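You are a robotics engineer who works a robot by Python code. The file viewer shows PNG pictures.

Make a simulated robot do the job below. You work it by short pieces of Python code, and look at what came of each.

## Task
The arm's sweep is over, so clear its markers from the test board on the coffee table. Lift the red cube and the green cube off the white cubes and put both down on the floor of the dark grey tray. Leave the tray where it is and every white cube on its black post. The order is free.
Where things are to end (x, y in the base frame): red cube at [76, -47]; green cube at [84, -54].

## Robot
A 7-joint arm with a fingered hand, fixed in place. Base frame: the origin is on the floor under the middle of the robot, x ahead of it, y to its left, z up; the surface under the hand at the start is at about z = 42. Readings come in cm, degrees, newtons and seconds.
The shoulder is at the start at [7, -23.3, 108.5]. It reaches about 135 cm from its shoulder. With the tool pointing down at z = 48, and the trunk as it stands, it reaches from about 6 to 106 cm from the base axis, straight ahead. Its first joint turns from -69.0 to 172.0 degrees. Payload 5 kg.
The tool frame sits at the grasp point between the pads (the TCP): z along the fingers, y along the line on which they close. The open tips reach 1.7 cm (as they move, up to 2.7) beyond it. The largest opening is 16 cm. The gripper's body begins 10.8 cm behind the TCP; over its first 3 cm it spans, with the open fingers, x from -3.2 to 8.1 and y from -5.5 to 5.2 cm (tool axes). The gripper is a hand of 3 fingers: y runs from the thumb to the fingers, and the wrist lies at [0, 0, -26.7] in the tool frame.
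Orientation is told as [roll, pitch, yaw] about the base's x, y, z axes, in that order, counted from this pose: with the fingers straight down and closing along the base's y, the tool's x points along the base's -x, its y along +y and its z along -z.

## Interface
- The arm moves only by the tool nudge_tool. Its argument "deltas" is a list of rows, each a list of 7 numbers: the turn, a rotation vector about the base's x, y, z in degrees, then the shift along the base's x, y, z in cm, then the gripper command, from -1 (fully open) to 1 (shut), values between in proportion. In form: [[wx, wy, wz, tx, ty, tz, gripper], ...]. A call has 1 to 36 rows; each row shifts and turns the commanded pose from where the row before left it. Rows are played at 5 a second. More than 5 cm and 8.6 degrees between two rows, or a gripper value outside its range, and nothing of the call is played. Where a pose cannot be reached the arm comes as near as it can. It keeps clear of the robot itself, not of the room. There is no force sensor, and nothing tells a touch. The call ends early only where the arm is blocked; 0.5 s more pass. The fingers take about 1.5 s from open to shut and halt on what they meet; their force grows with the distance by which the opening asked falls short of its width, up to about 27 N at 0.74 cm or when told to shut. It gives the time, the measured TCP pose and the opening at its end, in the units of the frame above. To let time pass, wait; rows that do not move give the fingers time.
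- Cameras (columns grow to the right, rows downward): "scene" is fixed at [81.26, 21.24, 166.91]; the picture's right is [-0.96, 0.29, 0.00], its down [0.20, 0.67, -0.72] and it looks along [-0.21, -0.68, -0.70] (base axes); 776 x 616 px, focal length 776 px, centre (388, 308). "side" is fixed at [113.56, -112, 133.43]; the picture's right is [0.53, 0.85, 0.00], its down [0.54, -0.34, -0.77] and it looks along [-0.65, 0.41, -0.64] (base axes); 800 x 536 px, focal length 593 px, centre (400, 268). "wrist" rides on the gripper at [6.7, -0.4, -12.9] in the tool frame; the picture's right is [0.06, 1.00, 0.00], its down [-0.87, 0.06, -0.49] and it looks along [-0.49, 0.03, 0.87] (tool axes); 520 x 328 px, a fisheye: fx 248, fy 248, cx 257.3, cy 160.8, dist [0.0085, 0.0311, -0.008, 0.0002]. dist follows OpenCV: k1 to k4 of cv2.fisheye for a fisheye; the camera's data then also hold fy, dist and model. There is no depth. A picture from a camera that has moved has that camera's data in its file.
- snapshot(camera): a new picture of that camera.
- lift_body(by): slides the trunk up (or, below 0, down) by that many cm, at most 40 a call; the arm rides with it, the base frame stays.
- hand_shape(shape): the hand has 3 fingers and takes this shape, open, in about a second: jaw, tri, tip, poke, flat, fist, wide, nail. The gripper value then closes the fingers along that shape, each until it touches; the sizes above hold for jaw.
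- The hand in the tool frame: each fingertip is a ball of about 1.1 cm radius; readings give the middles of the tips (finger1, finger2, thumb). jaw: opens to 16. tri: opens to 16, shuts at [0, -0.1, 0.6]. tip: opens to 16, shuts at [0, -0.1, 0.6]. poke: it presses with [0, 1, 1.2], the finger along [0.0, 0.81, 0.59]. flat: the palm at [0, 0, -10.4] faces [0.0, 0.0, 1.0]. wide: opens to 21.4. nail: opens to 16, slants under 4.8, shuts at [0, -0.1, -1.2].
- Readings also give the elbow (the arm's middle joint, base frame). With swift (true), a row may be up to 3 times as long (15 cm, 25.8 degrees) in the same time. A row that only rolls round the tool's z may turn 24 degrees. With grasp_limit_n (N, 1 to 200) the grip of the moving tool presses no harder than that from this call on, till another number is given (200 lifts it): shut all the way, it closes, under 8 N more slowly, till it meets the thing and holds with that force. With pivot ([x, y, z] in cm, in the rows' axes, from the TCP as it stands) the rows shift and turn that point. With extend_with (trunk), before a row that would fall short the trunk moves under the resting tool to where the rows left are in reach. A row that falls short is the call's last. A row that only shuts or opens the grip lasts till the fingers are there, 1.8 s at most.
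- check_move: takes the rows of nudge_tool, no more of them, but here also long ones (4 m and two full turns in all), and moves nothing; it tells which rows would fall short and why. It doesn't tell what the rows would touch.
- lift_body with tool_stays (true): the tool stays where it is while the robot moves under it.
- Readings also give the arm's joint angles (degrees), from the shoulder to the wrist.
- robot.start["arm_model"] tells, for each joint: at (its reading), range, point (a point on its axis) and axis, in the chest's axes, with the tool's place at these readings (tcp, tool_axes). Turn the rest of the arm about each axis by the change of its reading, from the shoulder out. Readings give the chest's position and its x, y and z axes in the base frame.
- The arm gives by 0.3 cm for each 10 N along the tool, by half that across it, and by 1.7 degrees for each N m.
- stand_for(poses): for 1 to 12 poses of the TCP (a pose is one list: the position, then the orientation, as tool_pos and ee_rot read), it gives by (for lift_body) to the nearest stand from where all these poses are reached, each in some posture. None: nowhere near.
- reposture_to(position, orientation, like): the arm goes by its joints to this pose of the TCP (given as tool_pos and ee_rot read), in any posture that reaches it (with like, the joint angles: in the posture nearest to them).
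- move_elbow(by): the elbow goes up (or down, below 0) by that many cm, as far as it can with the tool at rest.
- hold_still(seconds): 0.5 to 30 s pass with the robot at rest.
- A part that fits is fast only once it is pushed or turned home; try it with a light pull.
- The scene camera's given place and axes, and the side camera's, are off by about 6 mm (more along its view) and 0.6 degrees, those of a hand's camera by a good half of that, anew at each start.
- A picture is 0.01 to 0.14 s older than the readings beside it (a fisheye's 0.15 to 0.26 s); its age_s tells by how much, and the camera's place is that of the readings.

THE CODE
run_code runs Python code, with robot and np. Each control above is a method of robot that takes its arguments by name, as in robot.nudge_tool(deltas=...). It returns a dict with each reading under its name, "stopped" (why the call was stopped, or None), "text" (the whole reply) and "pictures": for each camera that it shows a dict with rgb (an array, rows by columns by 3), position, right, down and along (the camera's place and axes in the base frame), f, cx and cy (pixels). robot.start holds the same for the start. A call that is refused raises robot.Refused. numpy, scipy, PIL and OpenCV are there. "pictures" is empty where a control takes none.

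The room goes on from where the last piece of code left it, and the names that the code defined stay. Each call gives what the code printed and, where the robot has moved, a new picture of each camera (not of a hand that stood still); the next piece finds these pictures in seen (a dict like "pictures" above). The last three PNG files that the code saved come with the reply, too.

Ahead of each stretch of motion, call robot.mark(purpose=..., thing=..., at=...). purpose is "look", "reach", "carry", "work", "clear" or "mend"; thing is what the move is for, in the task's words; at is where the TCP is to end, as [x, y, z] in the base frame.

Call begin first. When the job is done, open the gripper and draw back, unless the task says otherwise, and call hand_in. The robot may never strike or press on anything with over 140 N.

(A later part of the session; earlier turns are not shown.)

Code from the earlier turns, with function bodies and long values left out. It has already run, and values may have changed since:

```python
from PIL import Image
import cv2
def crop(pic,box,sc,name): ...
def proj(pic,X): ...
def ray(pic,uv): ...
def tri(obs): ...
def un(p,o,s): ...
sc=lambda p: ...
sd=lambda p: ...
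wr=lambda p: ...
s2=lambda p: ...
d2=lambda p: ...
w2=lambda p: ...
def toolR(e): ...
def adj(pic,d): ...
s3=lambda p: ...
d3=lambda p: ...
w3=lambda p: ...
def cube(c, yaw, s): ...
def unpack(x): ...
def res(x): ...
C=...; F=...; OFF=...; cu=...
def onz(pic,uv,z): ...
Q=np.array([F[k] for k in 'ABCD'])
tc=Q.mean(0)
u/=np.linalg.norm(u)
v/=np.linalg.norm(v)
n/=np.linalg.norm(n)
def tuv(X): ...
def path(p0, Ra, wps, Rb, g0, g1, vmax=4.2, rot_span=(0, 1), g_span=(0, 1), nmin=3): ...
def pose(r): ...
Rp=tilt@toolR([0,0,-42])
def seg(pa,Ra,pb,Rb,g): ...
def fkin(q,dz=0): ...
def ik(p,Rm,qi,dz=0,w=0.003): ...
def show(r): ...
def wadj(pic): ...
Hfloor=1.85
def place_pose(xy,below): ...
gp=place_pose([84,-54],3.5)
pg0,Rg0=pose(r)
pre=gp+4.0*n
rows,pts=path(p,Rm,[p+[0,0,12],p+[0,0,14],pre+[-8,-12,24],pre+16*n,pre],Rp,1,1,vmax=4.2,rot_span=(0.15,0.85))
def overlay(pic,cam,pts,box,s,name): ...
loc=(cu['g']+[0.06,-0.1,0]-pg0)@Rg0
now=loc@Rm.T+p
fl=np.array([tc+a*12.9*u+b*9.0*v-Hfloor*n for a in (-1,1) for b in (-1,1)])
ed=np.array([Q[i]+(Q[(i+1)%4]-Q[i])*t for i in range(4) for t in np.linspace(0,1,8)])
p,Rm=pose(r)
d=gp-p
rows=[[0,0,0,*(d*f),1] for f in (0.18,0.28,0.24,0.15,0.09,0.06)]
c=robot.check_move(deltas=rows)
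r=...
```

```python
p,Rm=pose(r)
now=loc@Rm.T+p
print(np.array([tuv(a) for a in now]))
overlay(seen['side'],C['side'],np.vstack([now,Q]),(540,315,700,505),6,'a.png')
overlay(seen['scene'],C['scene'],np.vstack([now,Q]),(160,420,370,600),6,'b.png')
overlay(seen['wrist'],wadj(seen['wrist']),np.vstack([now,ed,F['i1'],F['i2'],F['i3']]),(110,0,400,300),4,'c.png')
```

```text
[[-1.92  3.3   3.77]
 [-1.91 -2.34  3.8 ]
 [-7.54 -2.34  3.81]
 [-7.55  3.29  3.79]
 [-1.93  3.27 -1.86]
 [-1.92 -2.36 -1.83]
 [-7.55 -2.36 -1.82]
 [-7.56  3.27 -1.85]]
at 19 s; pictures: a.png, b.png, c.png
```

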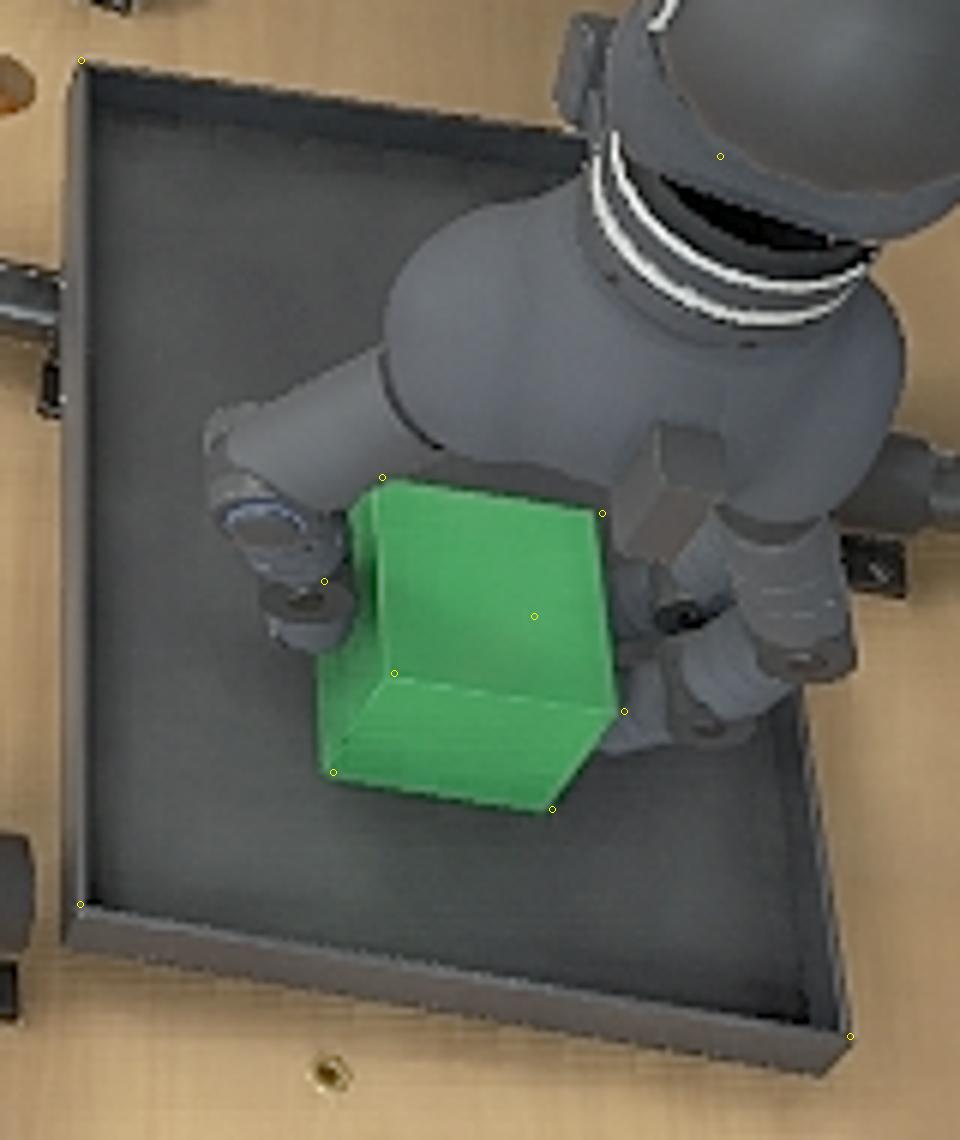

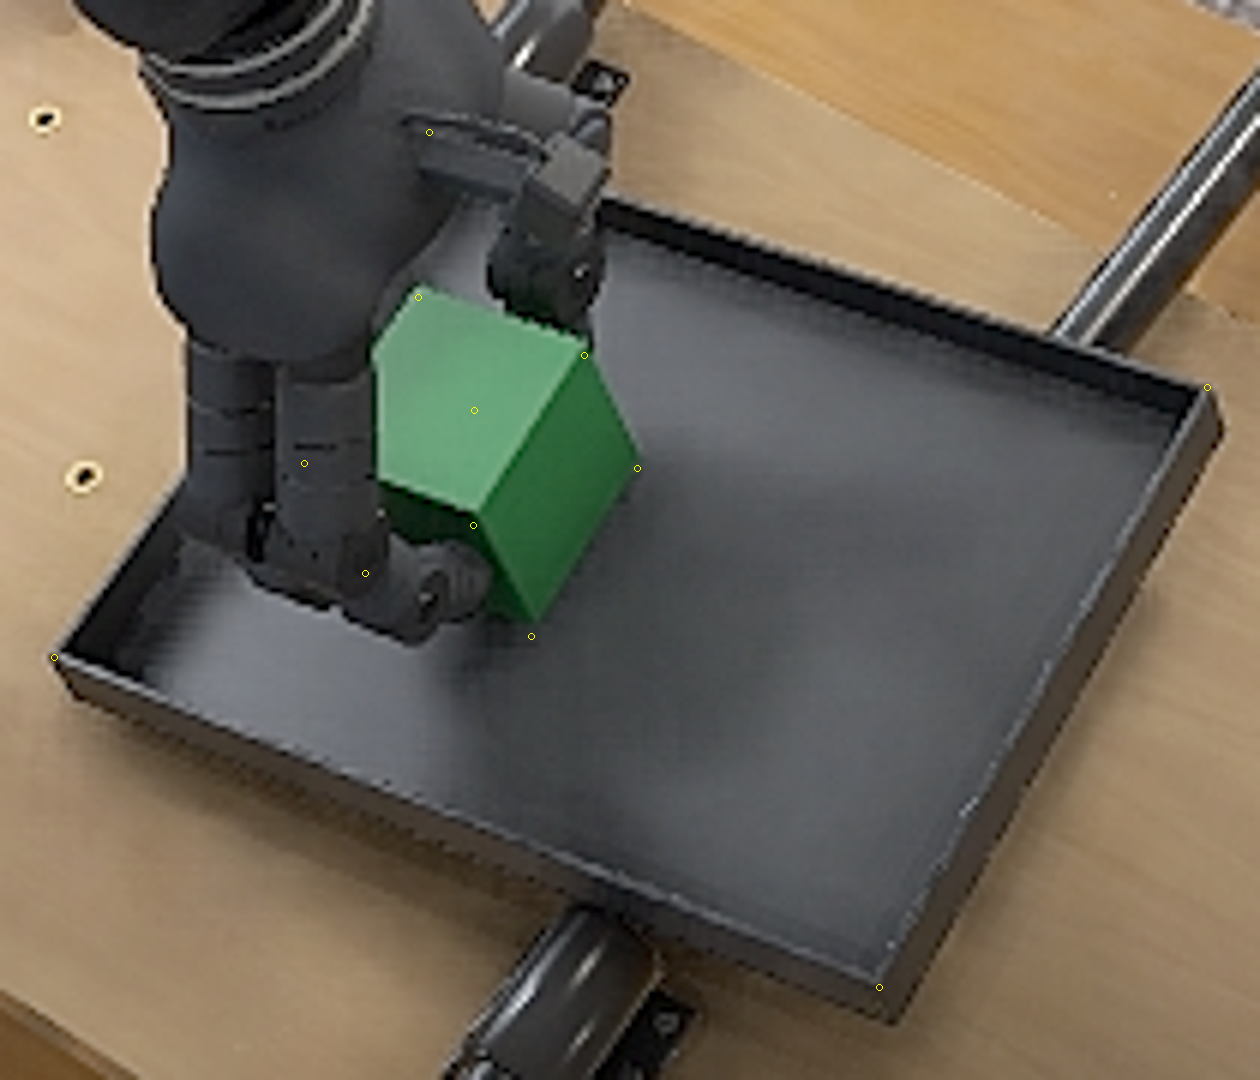

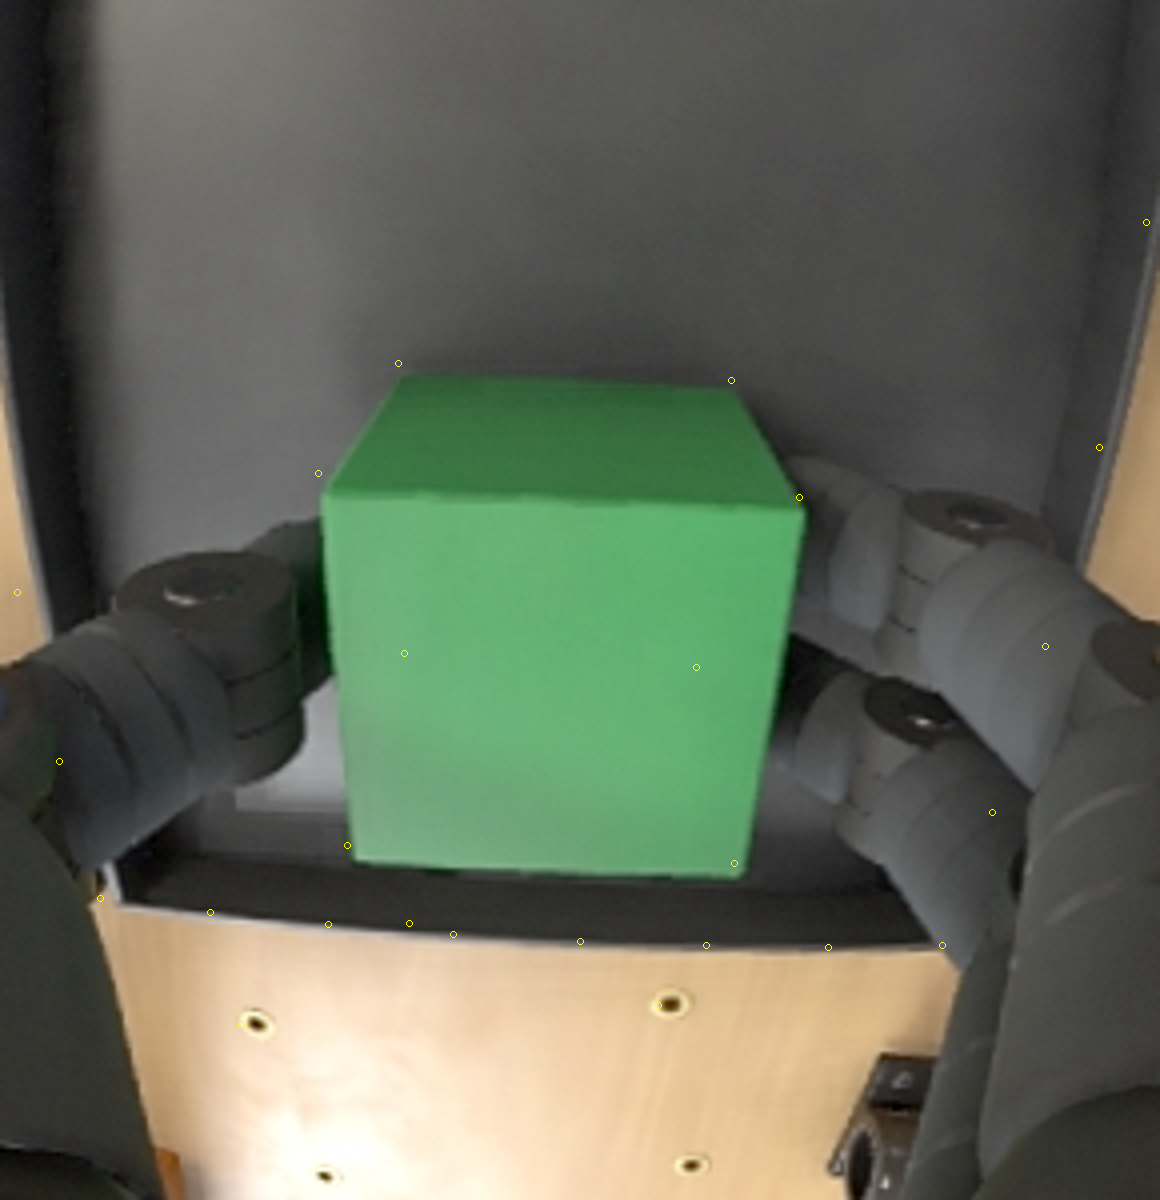

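```python
p,Rm=pose(r)
Rr=toolR([0,0,-45.3]); rpre=np.array([35.96,-81.42,83.5])
up=p+8*n
rows_up=[[0,0,0,*(n*s),-0.15] for s in (0.9,2.6,4.0)]
up=p+7.5*n
from math import comb
rows,pts=path(p,Rm,[p+14*n,p+22*n,[70,-62,94],[38,-80.3,96],rpre+[0,0,9],rpre],Rr,-0.15,-0.3,vmax=4.3,rot_span=(0.15,0.8),g_span=(0.2,0.8))
print(pts)
c=robot.check_move(deltas=rows); print(c['text'])
if c['text'].startswith('every row'):
    robot.mark(purpose='clear',thing='green cube',at=(p+8*n).tolist())
    r=robot.nudge_tool(deltas=[[0,0,0,0,0,0,-0.15]]); show(r)
    if r['grip_width']>8:
        robot.mark(purpose='reach',thing='red cube',at=[35.96,-81.42,75.9])
        r=robot.nudge_tool(deltas=rows); show(r)
```

```text
[[ 83.87 -54.    55.7 ]
 [ 83.99 -54.04  56.52]
 [ 84.32 -54.18  58.97]
 [ 84.64 -54.5   63.08]
 [ 84.35 -55.04  67.17]
 [ 83.24 -55.88  71.05]
 [ 81.38 -57.    74.56]
 [ 78.97 -58.34  77.64]
 [ 76.19 -59.84  80.31]
 [ 73.17 -61.44  82.63]
 [ 69.97 -63.12  84.65]
 [ 66.65 -64.86  86.4 ]
 [ 63.25 -66.66  87.9 ]
 [ 59.77 -68.5   89.18]
 [ 56.24 -70.37  90.22]
 [ 52.66 -72.29  91.02]
 [ 49.04 -74.23  91.54]
 [ 45.41 -76.2   91.7 ]
 [ 41.8  -78.18  91.33]
 [ 38.4  -80.06  89.98]
 [ 36.25 -81.26  86.78]
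 [ 35.97 -81.41  84.33]
 [ 35.96 -81.42  83.5 ]]
every row is in reach
fingertips at the last pose, as now bent (base frame): [[37.6, -77.7, 82.7], [39.7, -79.7, 82.7], [33.3, -84.0, 82.8]]
stopped None
time_s 19.9
tool_pos [83.84, -53.96, 55.34]
ee_rot [-3.6, 8.2, -42.1]
grip_width 9.17
fingertips [[1.41, 5.66, 0.6], [-1.48, 5.63, 0.54], [-0.02, -5.73, 0.53]]
joint angles [-62.1, 142.6, 26.5, 75.8, -55.9, 38.5, 75.9]
elbow [49.04, -56.02, 112.2]
stopped None
time_s 25.3
tool_pos [36.0, -81.58, 83.34]
ee_rot [-0.5, 0.0, -45.3]
grip_width 10.27
fingertips [[1.48, 6.19, 0.59], [-1.46, 6.11, 0.61], [0.02, -6.29, 0.49]]
joint angles [22.3, 133.5, -37.1, 108.9, -68.8, 34.0, 48.3]
elbow [-4.24, -65.72, 128.99]
at 25 s; pictures: scene, wrist, side
```

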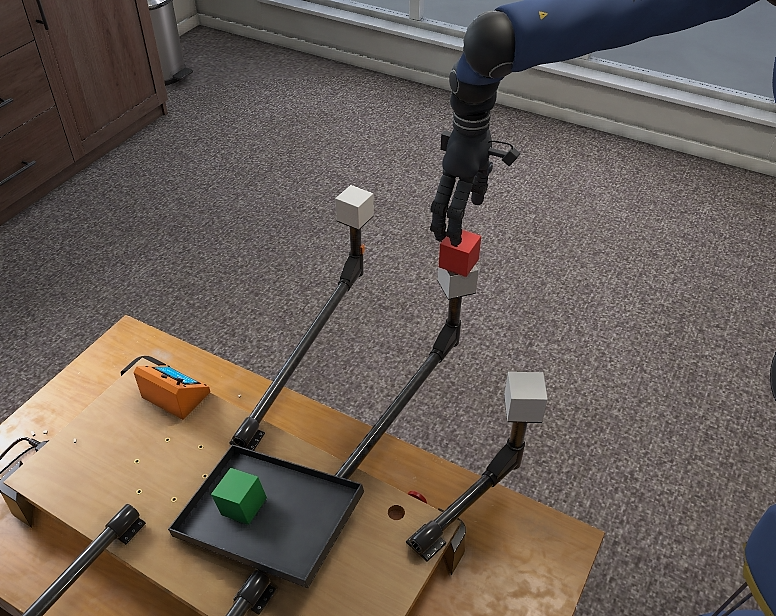

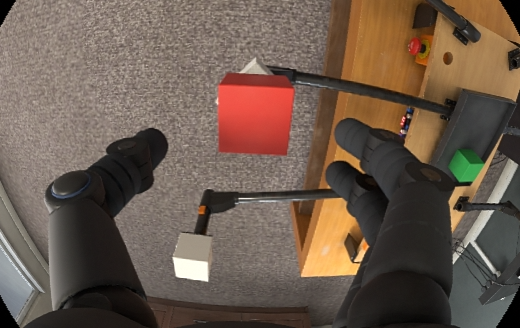

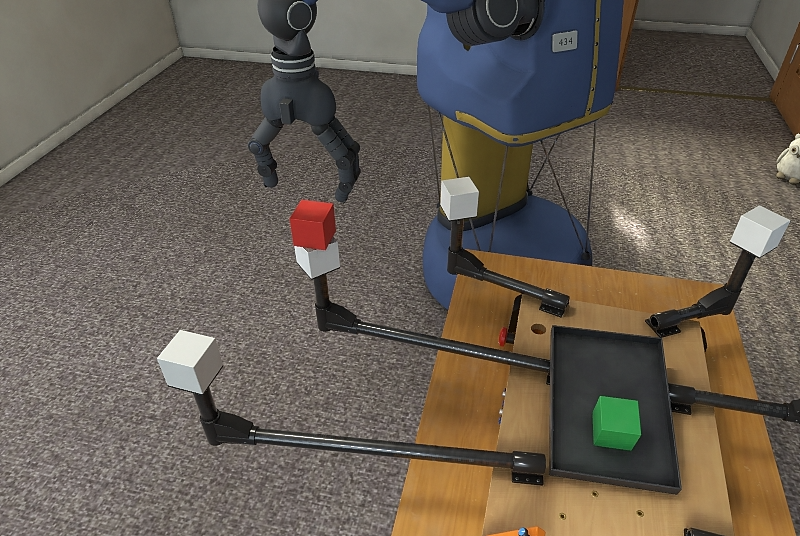

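```python
p,Rm=pose(r); tp=p+np.array(r['fingertips'])@Rm.T
overlay(seen['wrist'],wadj(seen['wrist']),np.vstack([cu['r'],tp]),(120,40,380,210),5,'c.png')
overlay(seen['side'],C['side'],np.vstack([now,Q]),(540,315,700,505),6,'a.png')
overlay(seen['scene'],C['scene'],np.vstack([now,Q]),(160,420,370,600),6,'b.png')
```

```text
at 25 s; pictures: c.png, a.png, b.png
```

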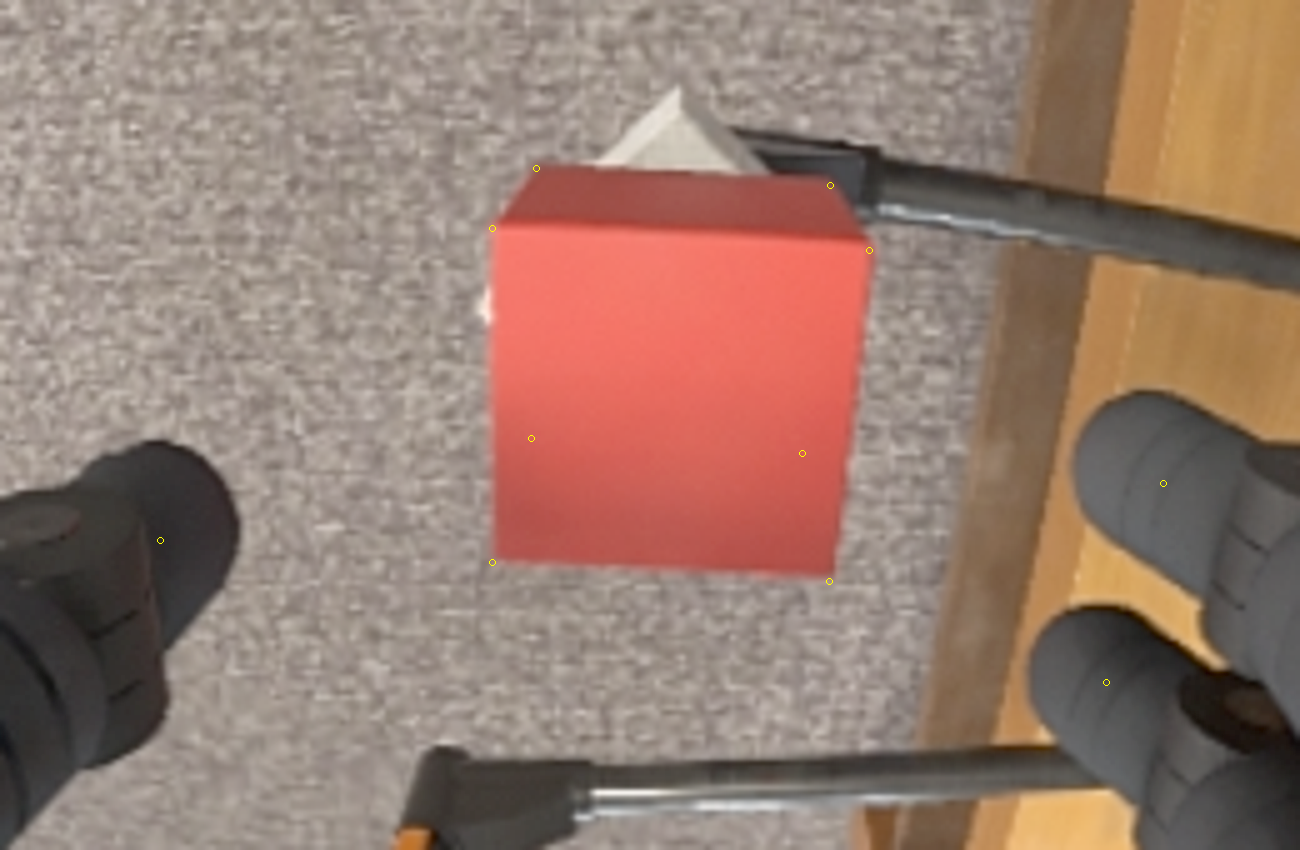

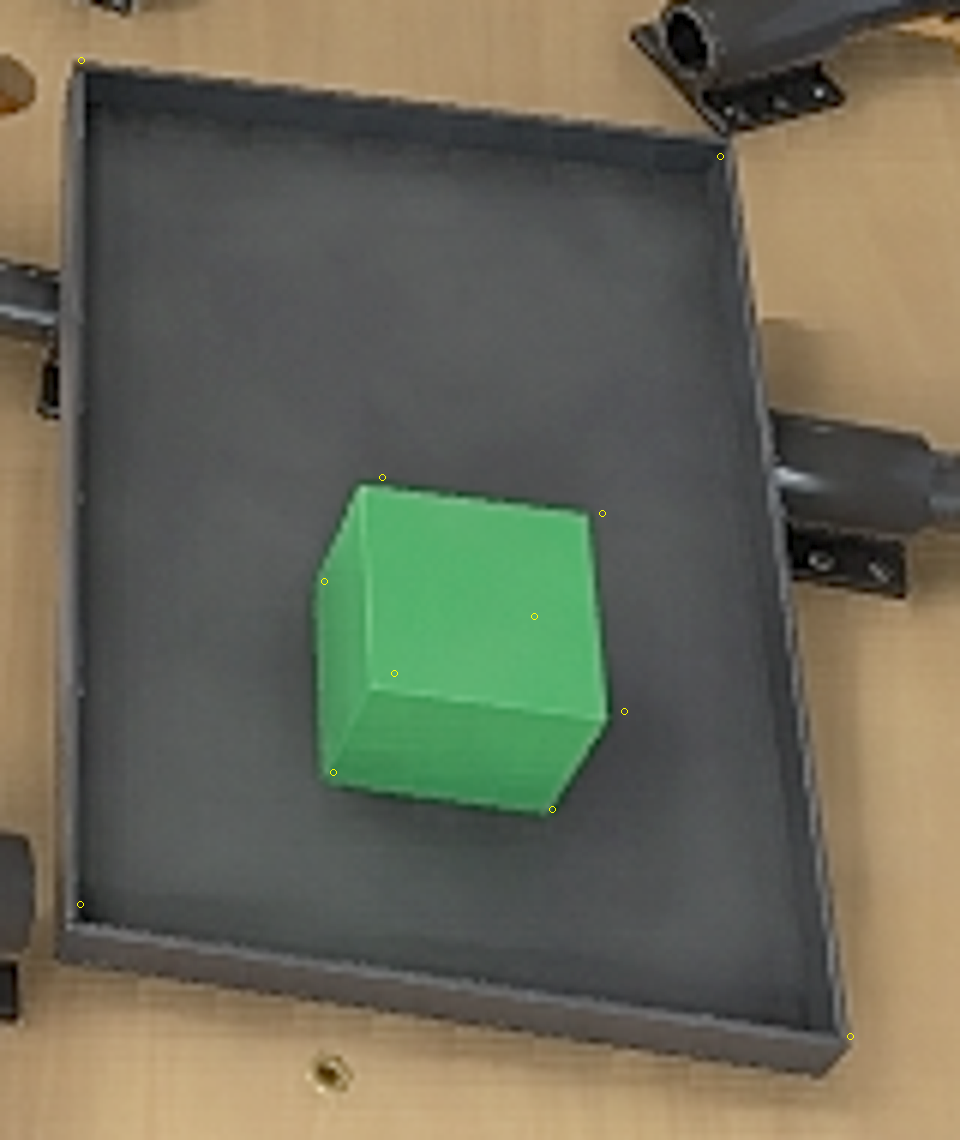

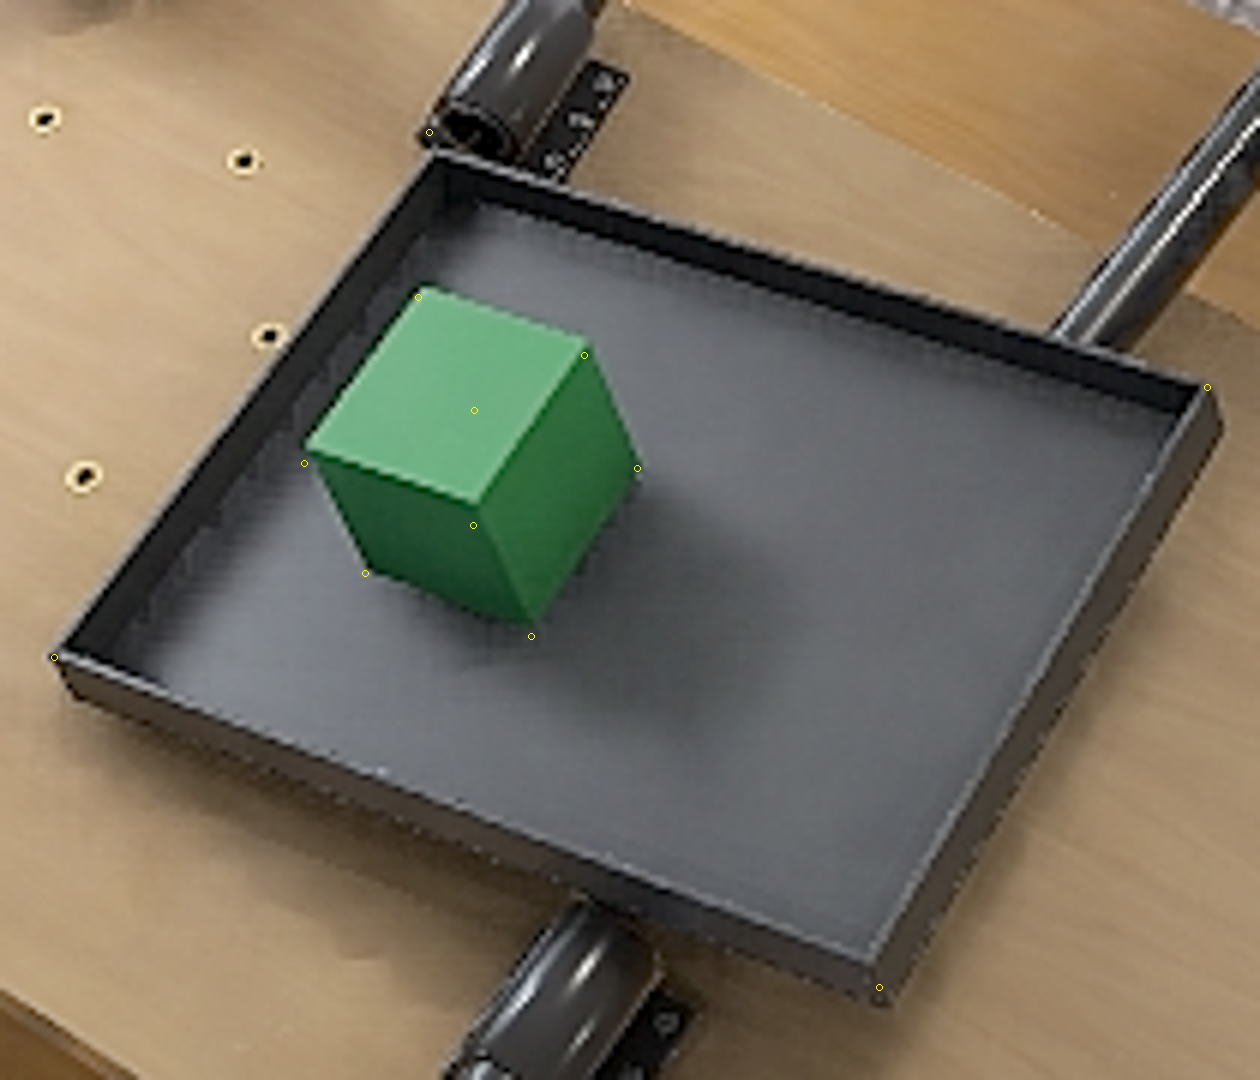

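```python
p,Rm=pose(r); rg=np.array([35.95,-81.38,75.9])
rows,pts=path(p,Rm,[rg+[0,0,4],rg],Rr,-0.3,-0.1,vmax=2.2,rot_span=(0,0.5))
rows.append([0,0,0,0,0,0,-0.1])
robot.mark(purpose='reach',thing='red cube',at=rg.tolist())
r=robot.nudge_tool(deltas=rows); show(r)
if r['stopped'] is None and np.linalg.norm(np.array(r['tool_pos'])-rg)<0.5:
    r=robot.nudge_tool(deltas=[[0,0,0,0,0,0,1]],grasp_limit_n=14); show(r)
```

```text
stopped None
time_s 27.1
tool_pos [35.9, -81.05, 75.77]
ee_rot [0.2, 0.0, -45.3]
grip_width 8.79
fingertips [[1.62, 5.44, 0.59], [-1.46, 5.46, 0.63], [-0.01, -5.46, 0.47]]
joint angles [24.5, 129.0, -41.7, 111.8, -65.6, 27.9, 51.3]
elbow [-4.43, -68.62, 125.09]
stopped None
time_s 29.1
tool_pos [35.89, -81.06, 75.76]
ee_rot [0.2, 0.0, -45.3]
grip_width 5.25
fingertips [[1.48, 3.7, 0.65], [-1.44, 3.68, 0.62], [0.04, -3.78, 0.48]]
joint angles [24.5, 129.0, -41.7, 111.8, -65.6, 27.8, 51.3]
elbow [-4.43, -68.62, 125.09]
at 29 s; pictures: scene, wrist, side
```

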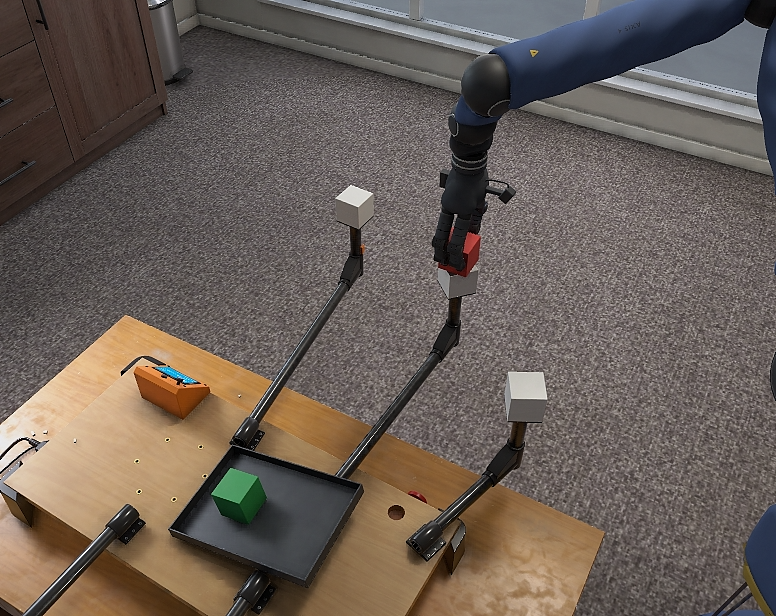

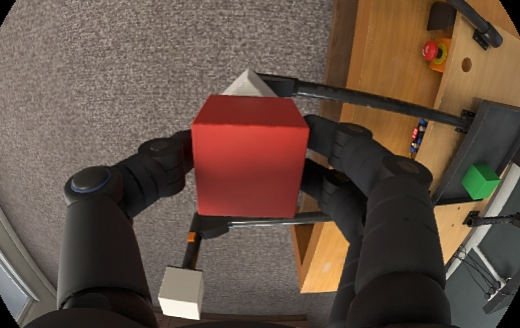

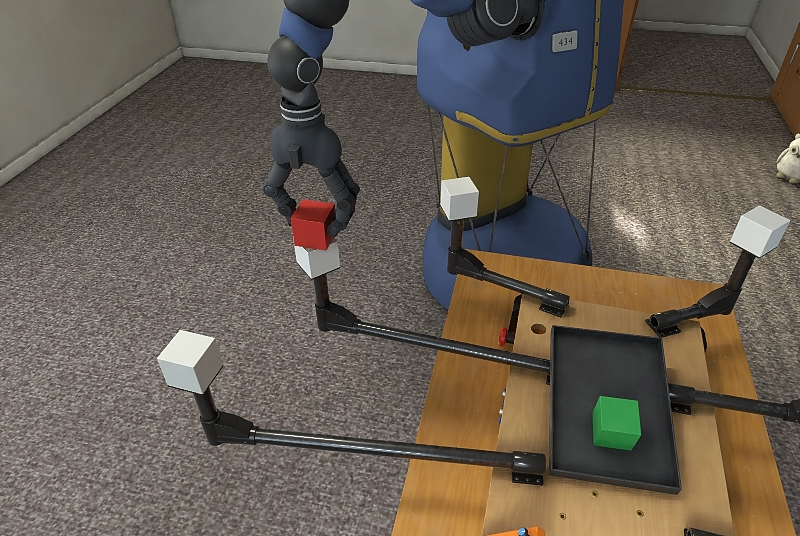

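```python
rp=place_pose([76,-47],3.5)+0.15*n; print(rp,tuv(rp))
p,Rm=pose(r)
pre=rp+4.0*n
rows,pts=path(p,Rm,[p+[0,0,12],p+[0,0,14],pre+[-10,-8,23],pre+16*n,pre],Rp,1,1,vmax=4.2,rot_span=(0.15,0.85))
print(pts)
c=robot.check_move(deltas=rows+[[0,0,0,*(-4.2*n),1]]); print(c['text'])
if c['text'].startswith('every row'):
    robot.mark(purpose='carry',thing='red cube',at=rp.tolist())
    r=robot.nudge_tool(deltas=rows); show(r)
```

```text
[ 76.12 -47.04  57.36] [5.85 0.49 1.8 ]
[[ 35.89 -81.06  75.76]
 [ 35.89 -81.06  76.57]
 [ 35.95 -81.01  79.01]
 [ 36.86 -80.25  82.84]
 [ 39.44 -78.14  85.03]
 [ 42.54 -75.61  85.7 ]
 [ 45.7  -73.06  85.71]
 [ 48.85 -70.52  85.38]
 [ 52.   -68.01  84.8 ]
 [ 55.12 -65.53  84.03]
 [ 58.21 -63.08  83.07]
 [ 61.28 -60.67  81.94]
 [ 64.29 -58.3   80.59]
 [ 67.23 -55.99  79.  ]
 [ 70.04 -53.77  77.1 ]
 [ 72.64 -51.68  74.78]
 [ 74.85 -49.84  71.92]
 [ 76.37 -48.42  68.45]
 [ 76.93 -47.56  64.53]
 [ 76.8  -47.31  62.11]
 [ 76.7  -47.26  61.31]]
every row is in reach
fingertips at the last pose, as now bent (base frame): [[77.4, -43.4, 56.7], [79.6, -45.3, 56.2], [73.6, -49.9, 57.0]]
stopped None
time_s 34.0
tool_pos [77.01, -47.27, 61.47]
ee_rot [-3.2, 8.3, -42.3]
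grip_width 5.21
fingertips [[1.48, 3.7, 0.65], [-1.53, 3.69, 0.75], [0.04, -3.78, 0.48]]
joint angles [-52.4, 139.0, 28.6, 92.2, -59.1, 33.8, 84.1]
elbow [43.67, -59.16, 117.59]
at 34 s; pictures: scene, wrist, side
```

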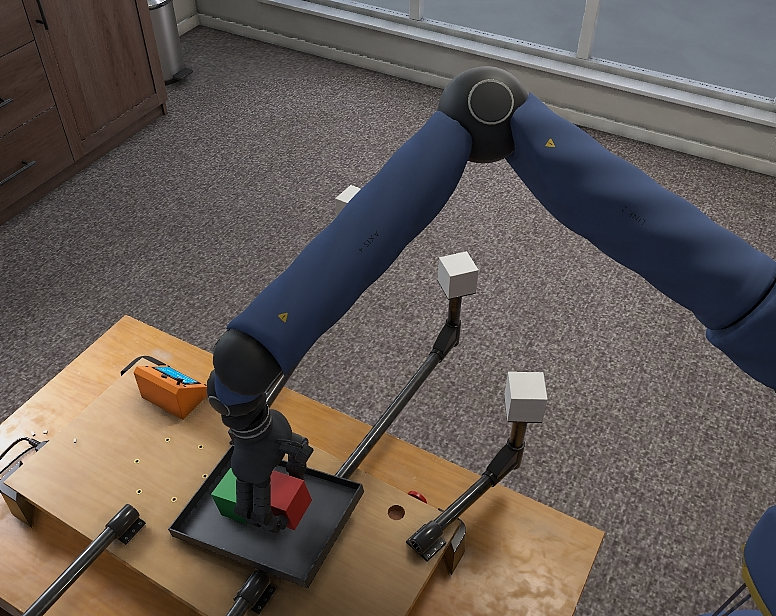

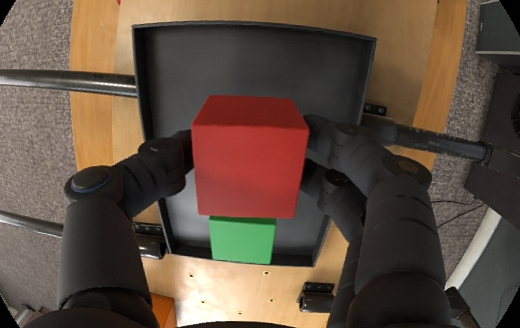

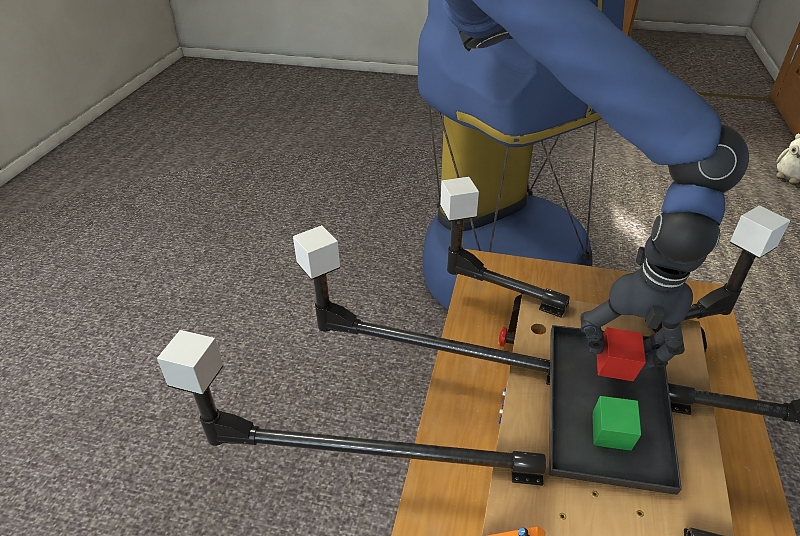

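```python
d=-3.95*n
rows=[[0,0,0,*(d*f),1] for f in (0.18,0.28,0.24,0.14,0.08,0.05,0.03)]
robot.mark(purpose='carry',thing='red cube',at=rp.tolist())
r=robot.nudge_tool(deltas=rows); show(r)
p,Rm=pose(r); print(tuv(p))
sn={k:robot.snapshot(camera=k)['pictures'][k] for k in ('side','scene')}
now=loc@Rm.T+p
overlay(sn['side'],C['side'],np.vstack([now,Q]),(540,315,700,505),6,'a.png')
overlay(sn['scene'],C['scene'],np.vstack([now,Q]),(160,420,370,600),6,'b.png')
```

```text
stopped None
time_s 35.6
tool_pos [76.27, -47.1, 57.67]
ee_rot [-3.2, 8.3, -42.3]
grip_width 5.21
fingertips [[1.48, 3.7, 0.65], [-1.53, 3.69, 0.75], [0.04, -3.78, 0.48]]
joint angles [-55.0, 138.2, 28.7, 93.4, -56.7, 31.0, 85.6]
elbow [44.32, -59.42, 115.44]
[5.74 0.53 2.13]
at 36 s; pictures: scene, wrist, side, a.png, b.png
```

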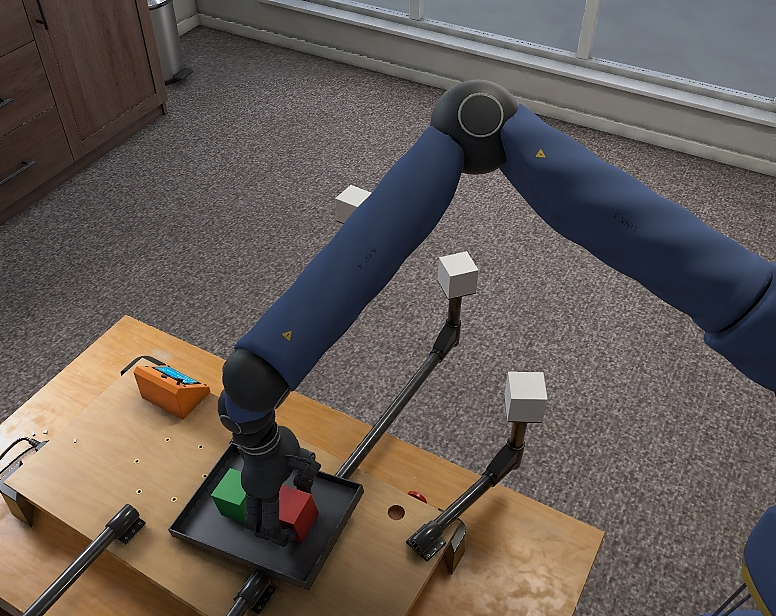

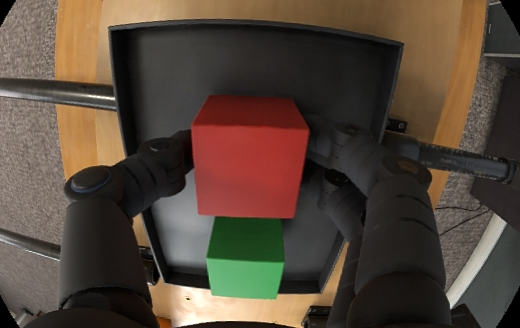

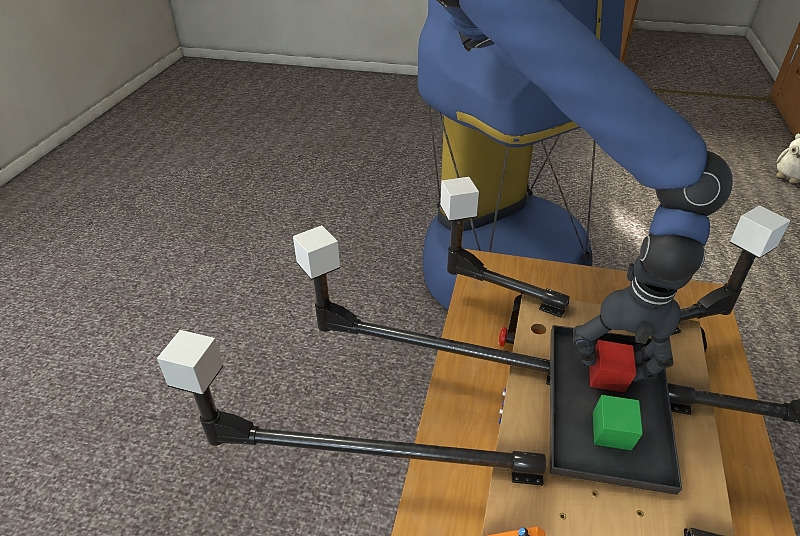

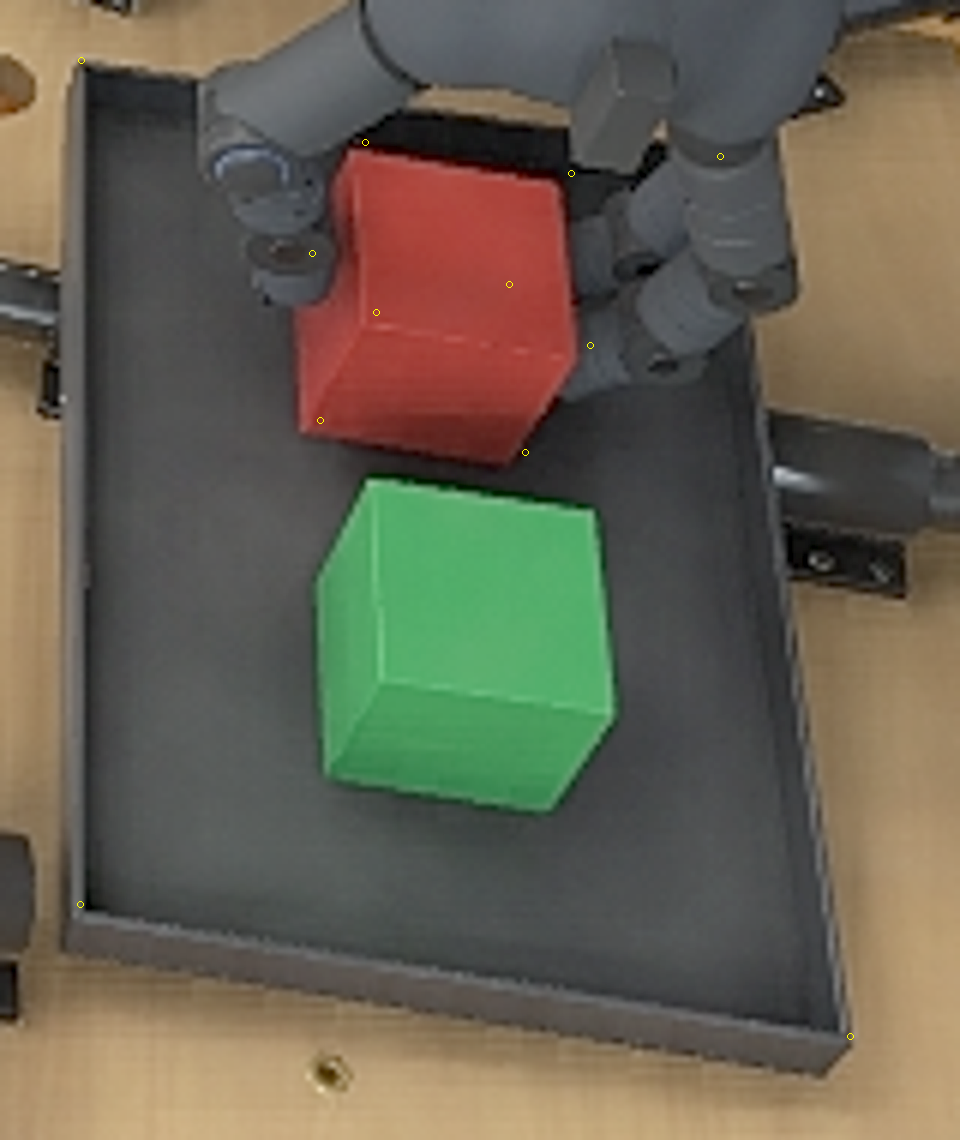

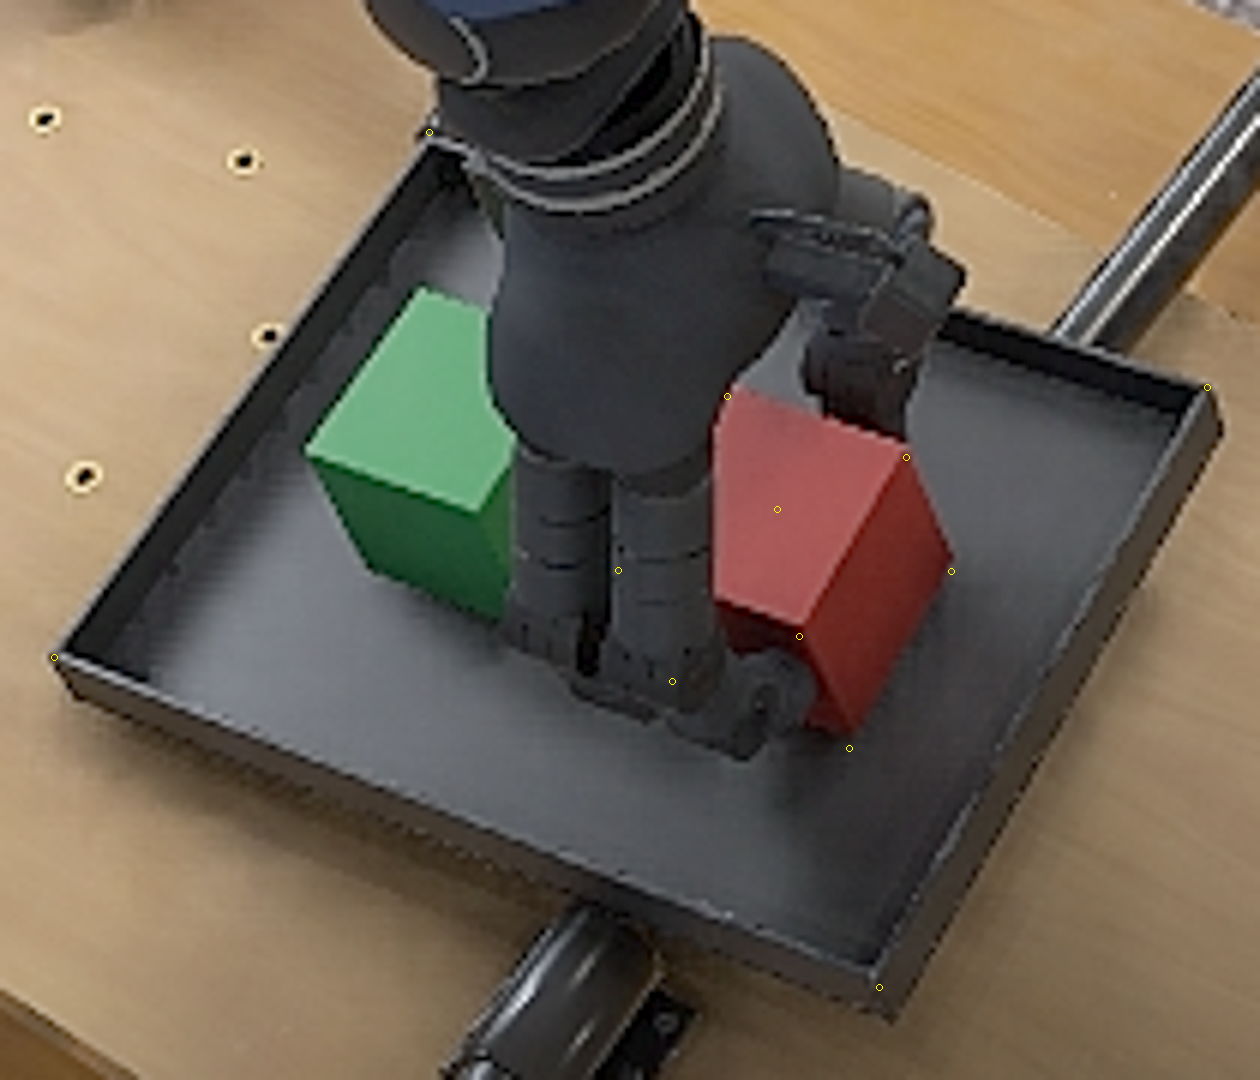

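```python
p,Rm=pose(r); end=p+20*n
rows,pts=path(p,Rm,[end],Rm,-0.15,-1,vmax=3.8,g_span=(0.35,1))
c=robot.check_move(deltas=rows); print(c['text'])
if c['text'].startswith('every row'):
    robot.mark(purpose='clear',thing='red cube',at=end.tolist())
    r=robot.nudge_tool(deltas=[[0,0,0,0,0,0,-0.15]]); show(r)
    if r['grip_width']>8:
        r=robot.nudge_tool(deltas=rows); show(r)
```

```text
every row is in reach
fingertips at the last pose, as now bent (base frame): [[80.4, -44.4, 76.7], [82.5, -46.4, 76.2], [76.5, -51.0, 77.0]]
stopped None
time_s 37.0
tool_pos [76.19, -46.97, 57.45]
ee_rot [-3.2, 8.3, -42.3]
grip_width 9.22
fingertips [[1.49, 5.66, 0.73], [-1.48, 5.61, 0.66], [-0.01, -5.74, 0.57]]
joint angles [-55.1, 138.2, 28.7, 93.4, -56.7, 31.0, 85.6]
elbow [44.18, -59.56, 115.53]
stopped None
time_s 39.1
tool_pos [78.97, -48.17, 77.45]
ee_rot [-3.2, 8.3, -42.3]
grip_width 15.26
fingertips [[1.48, 8.68, 0.72], [-1.53, 8.82, 0.7], [0.03, -8.8, 0.63]]
joint angles [-42.6, 143.7, 26.3, 86.3, -67.9, 45.4, 76.5]
elbow [40.86, -55.35, 125.36]
at 39 s; pictures: scene, wrist, side
```

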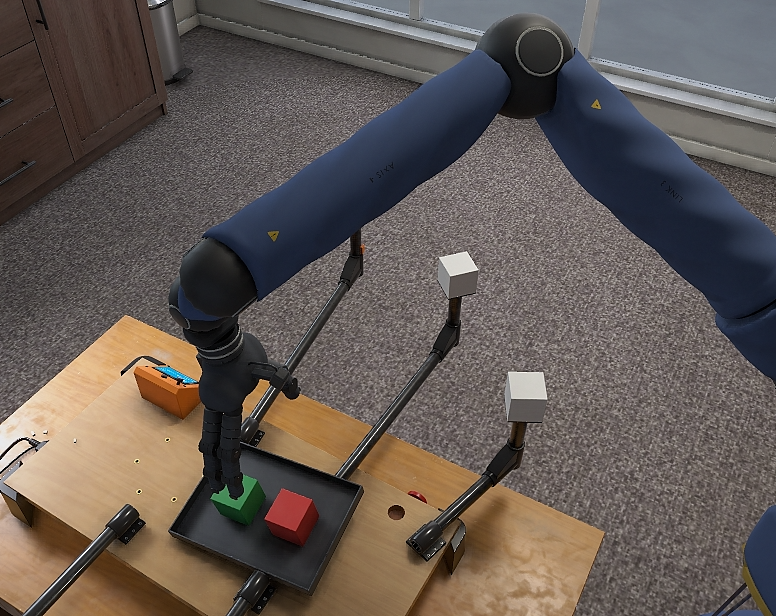

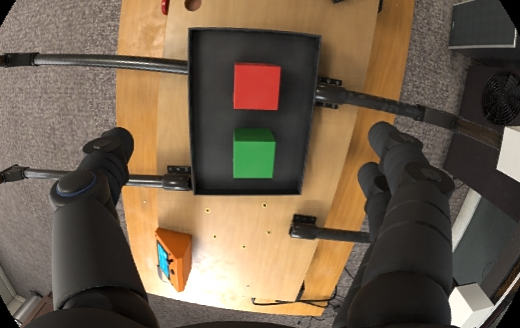

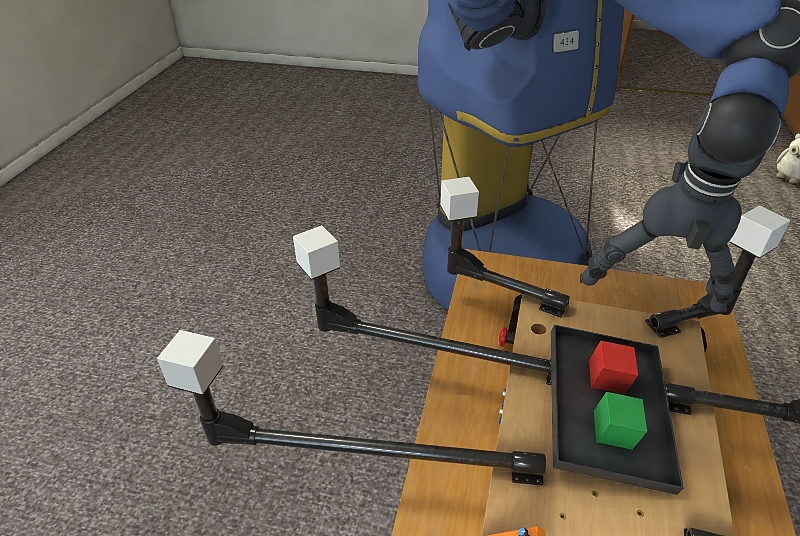

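```python
old=dict(seen)
import time; time.sleep(2)
sn={k:robot.snapshot(camera=k)['pictures'][k] for k in ('side','scene','wrist')}
def cen(pic,col):
    a=pic['rgb'].astype(float)
    m=(a[...,0]>2*a[...,1])&(a[...,0]>2*a[...,2])&(a[...,0]>70)&(a[...,1]<1.4*a[...,2]) if col=='r' else (a[...,1]>1.3*a[...,0])&(a[...,1]>1.3*a[...,2])&(a[...,1]>35)
    k,l,st,ce=cv2.connectedComponentsWithStats(m.astype(np.uint8)); i=1+np.argmax(st[1:,4]); return ce[i]
for col in 'rg':
    print(col,[(cen(old[k],col),cen(sn[k],col)) for k in sn])
    print(tri([(C['side'],cen(sn['side'],col)),(C['scene'],cen(sn['scene'],col)),(wadj(sn['wrist']),cen(sn['wrist'],col))]))
overlay(sn['side'],C['side'],Q,(540,315,700,505),6,'a.png')
overlay(sn['scene'],C['scene'],Q,(160,420,370,600),6,'b.png')
overlay(sn['wrist'],wadj(sn['wrist']),Q,(160,10,360,220),5,'c.png')
```

```text
r [(array([612.3 , 365.23]), array([612.3, 365.2])), (array([291.8 , 512.43]), array([291.65, 512.42])), (array([256.25,  86.28]), array([256.17,  86.19]))]
(array([ 76.15, -47.32,  56.98]), [0.14, 0.26, 0.34])
g [(array([619.4 , 420.44]), array([619.41, 420.46])), (array([240.6 , 500.67]), array([240.54, 500.75])), (array([253.18, 153.34]), array([253.12, 153.27]))]
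(array([ 83.81, -53.63,  55.03]), [0.06, 0.4, 0.43])
at 39 s; pictures: a.png, b.png, c.png
```

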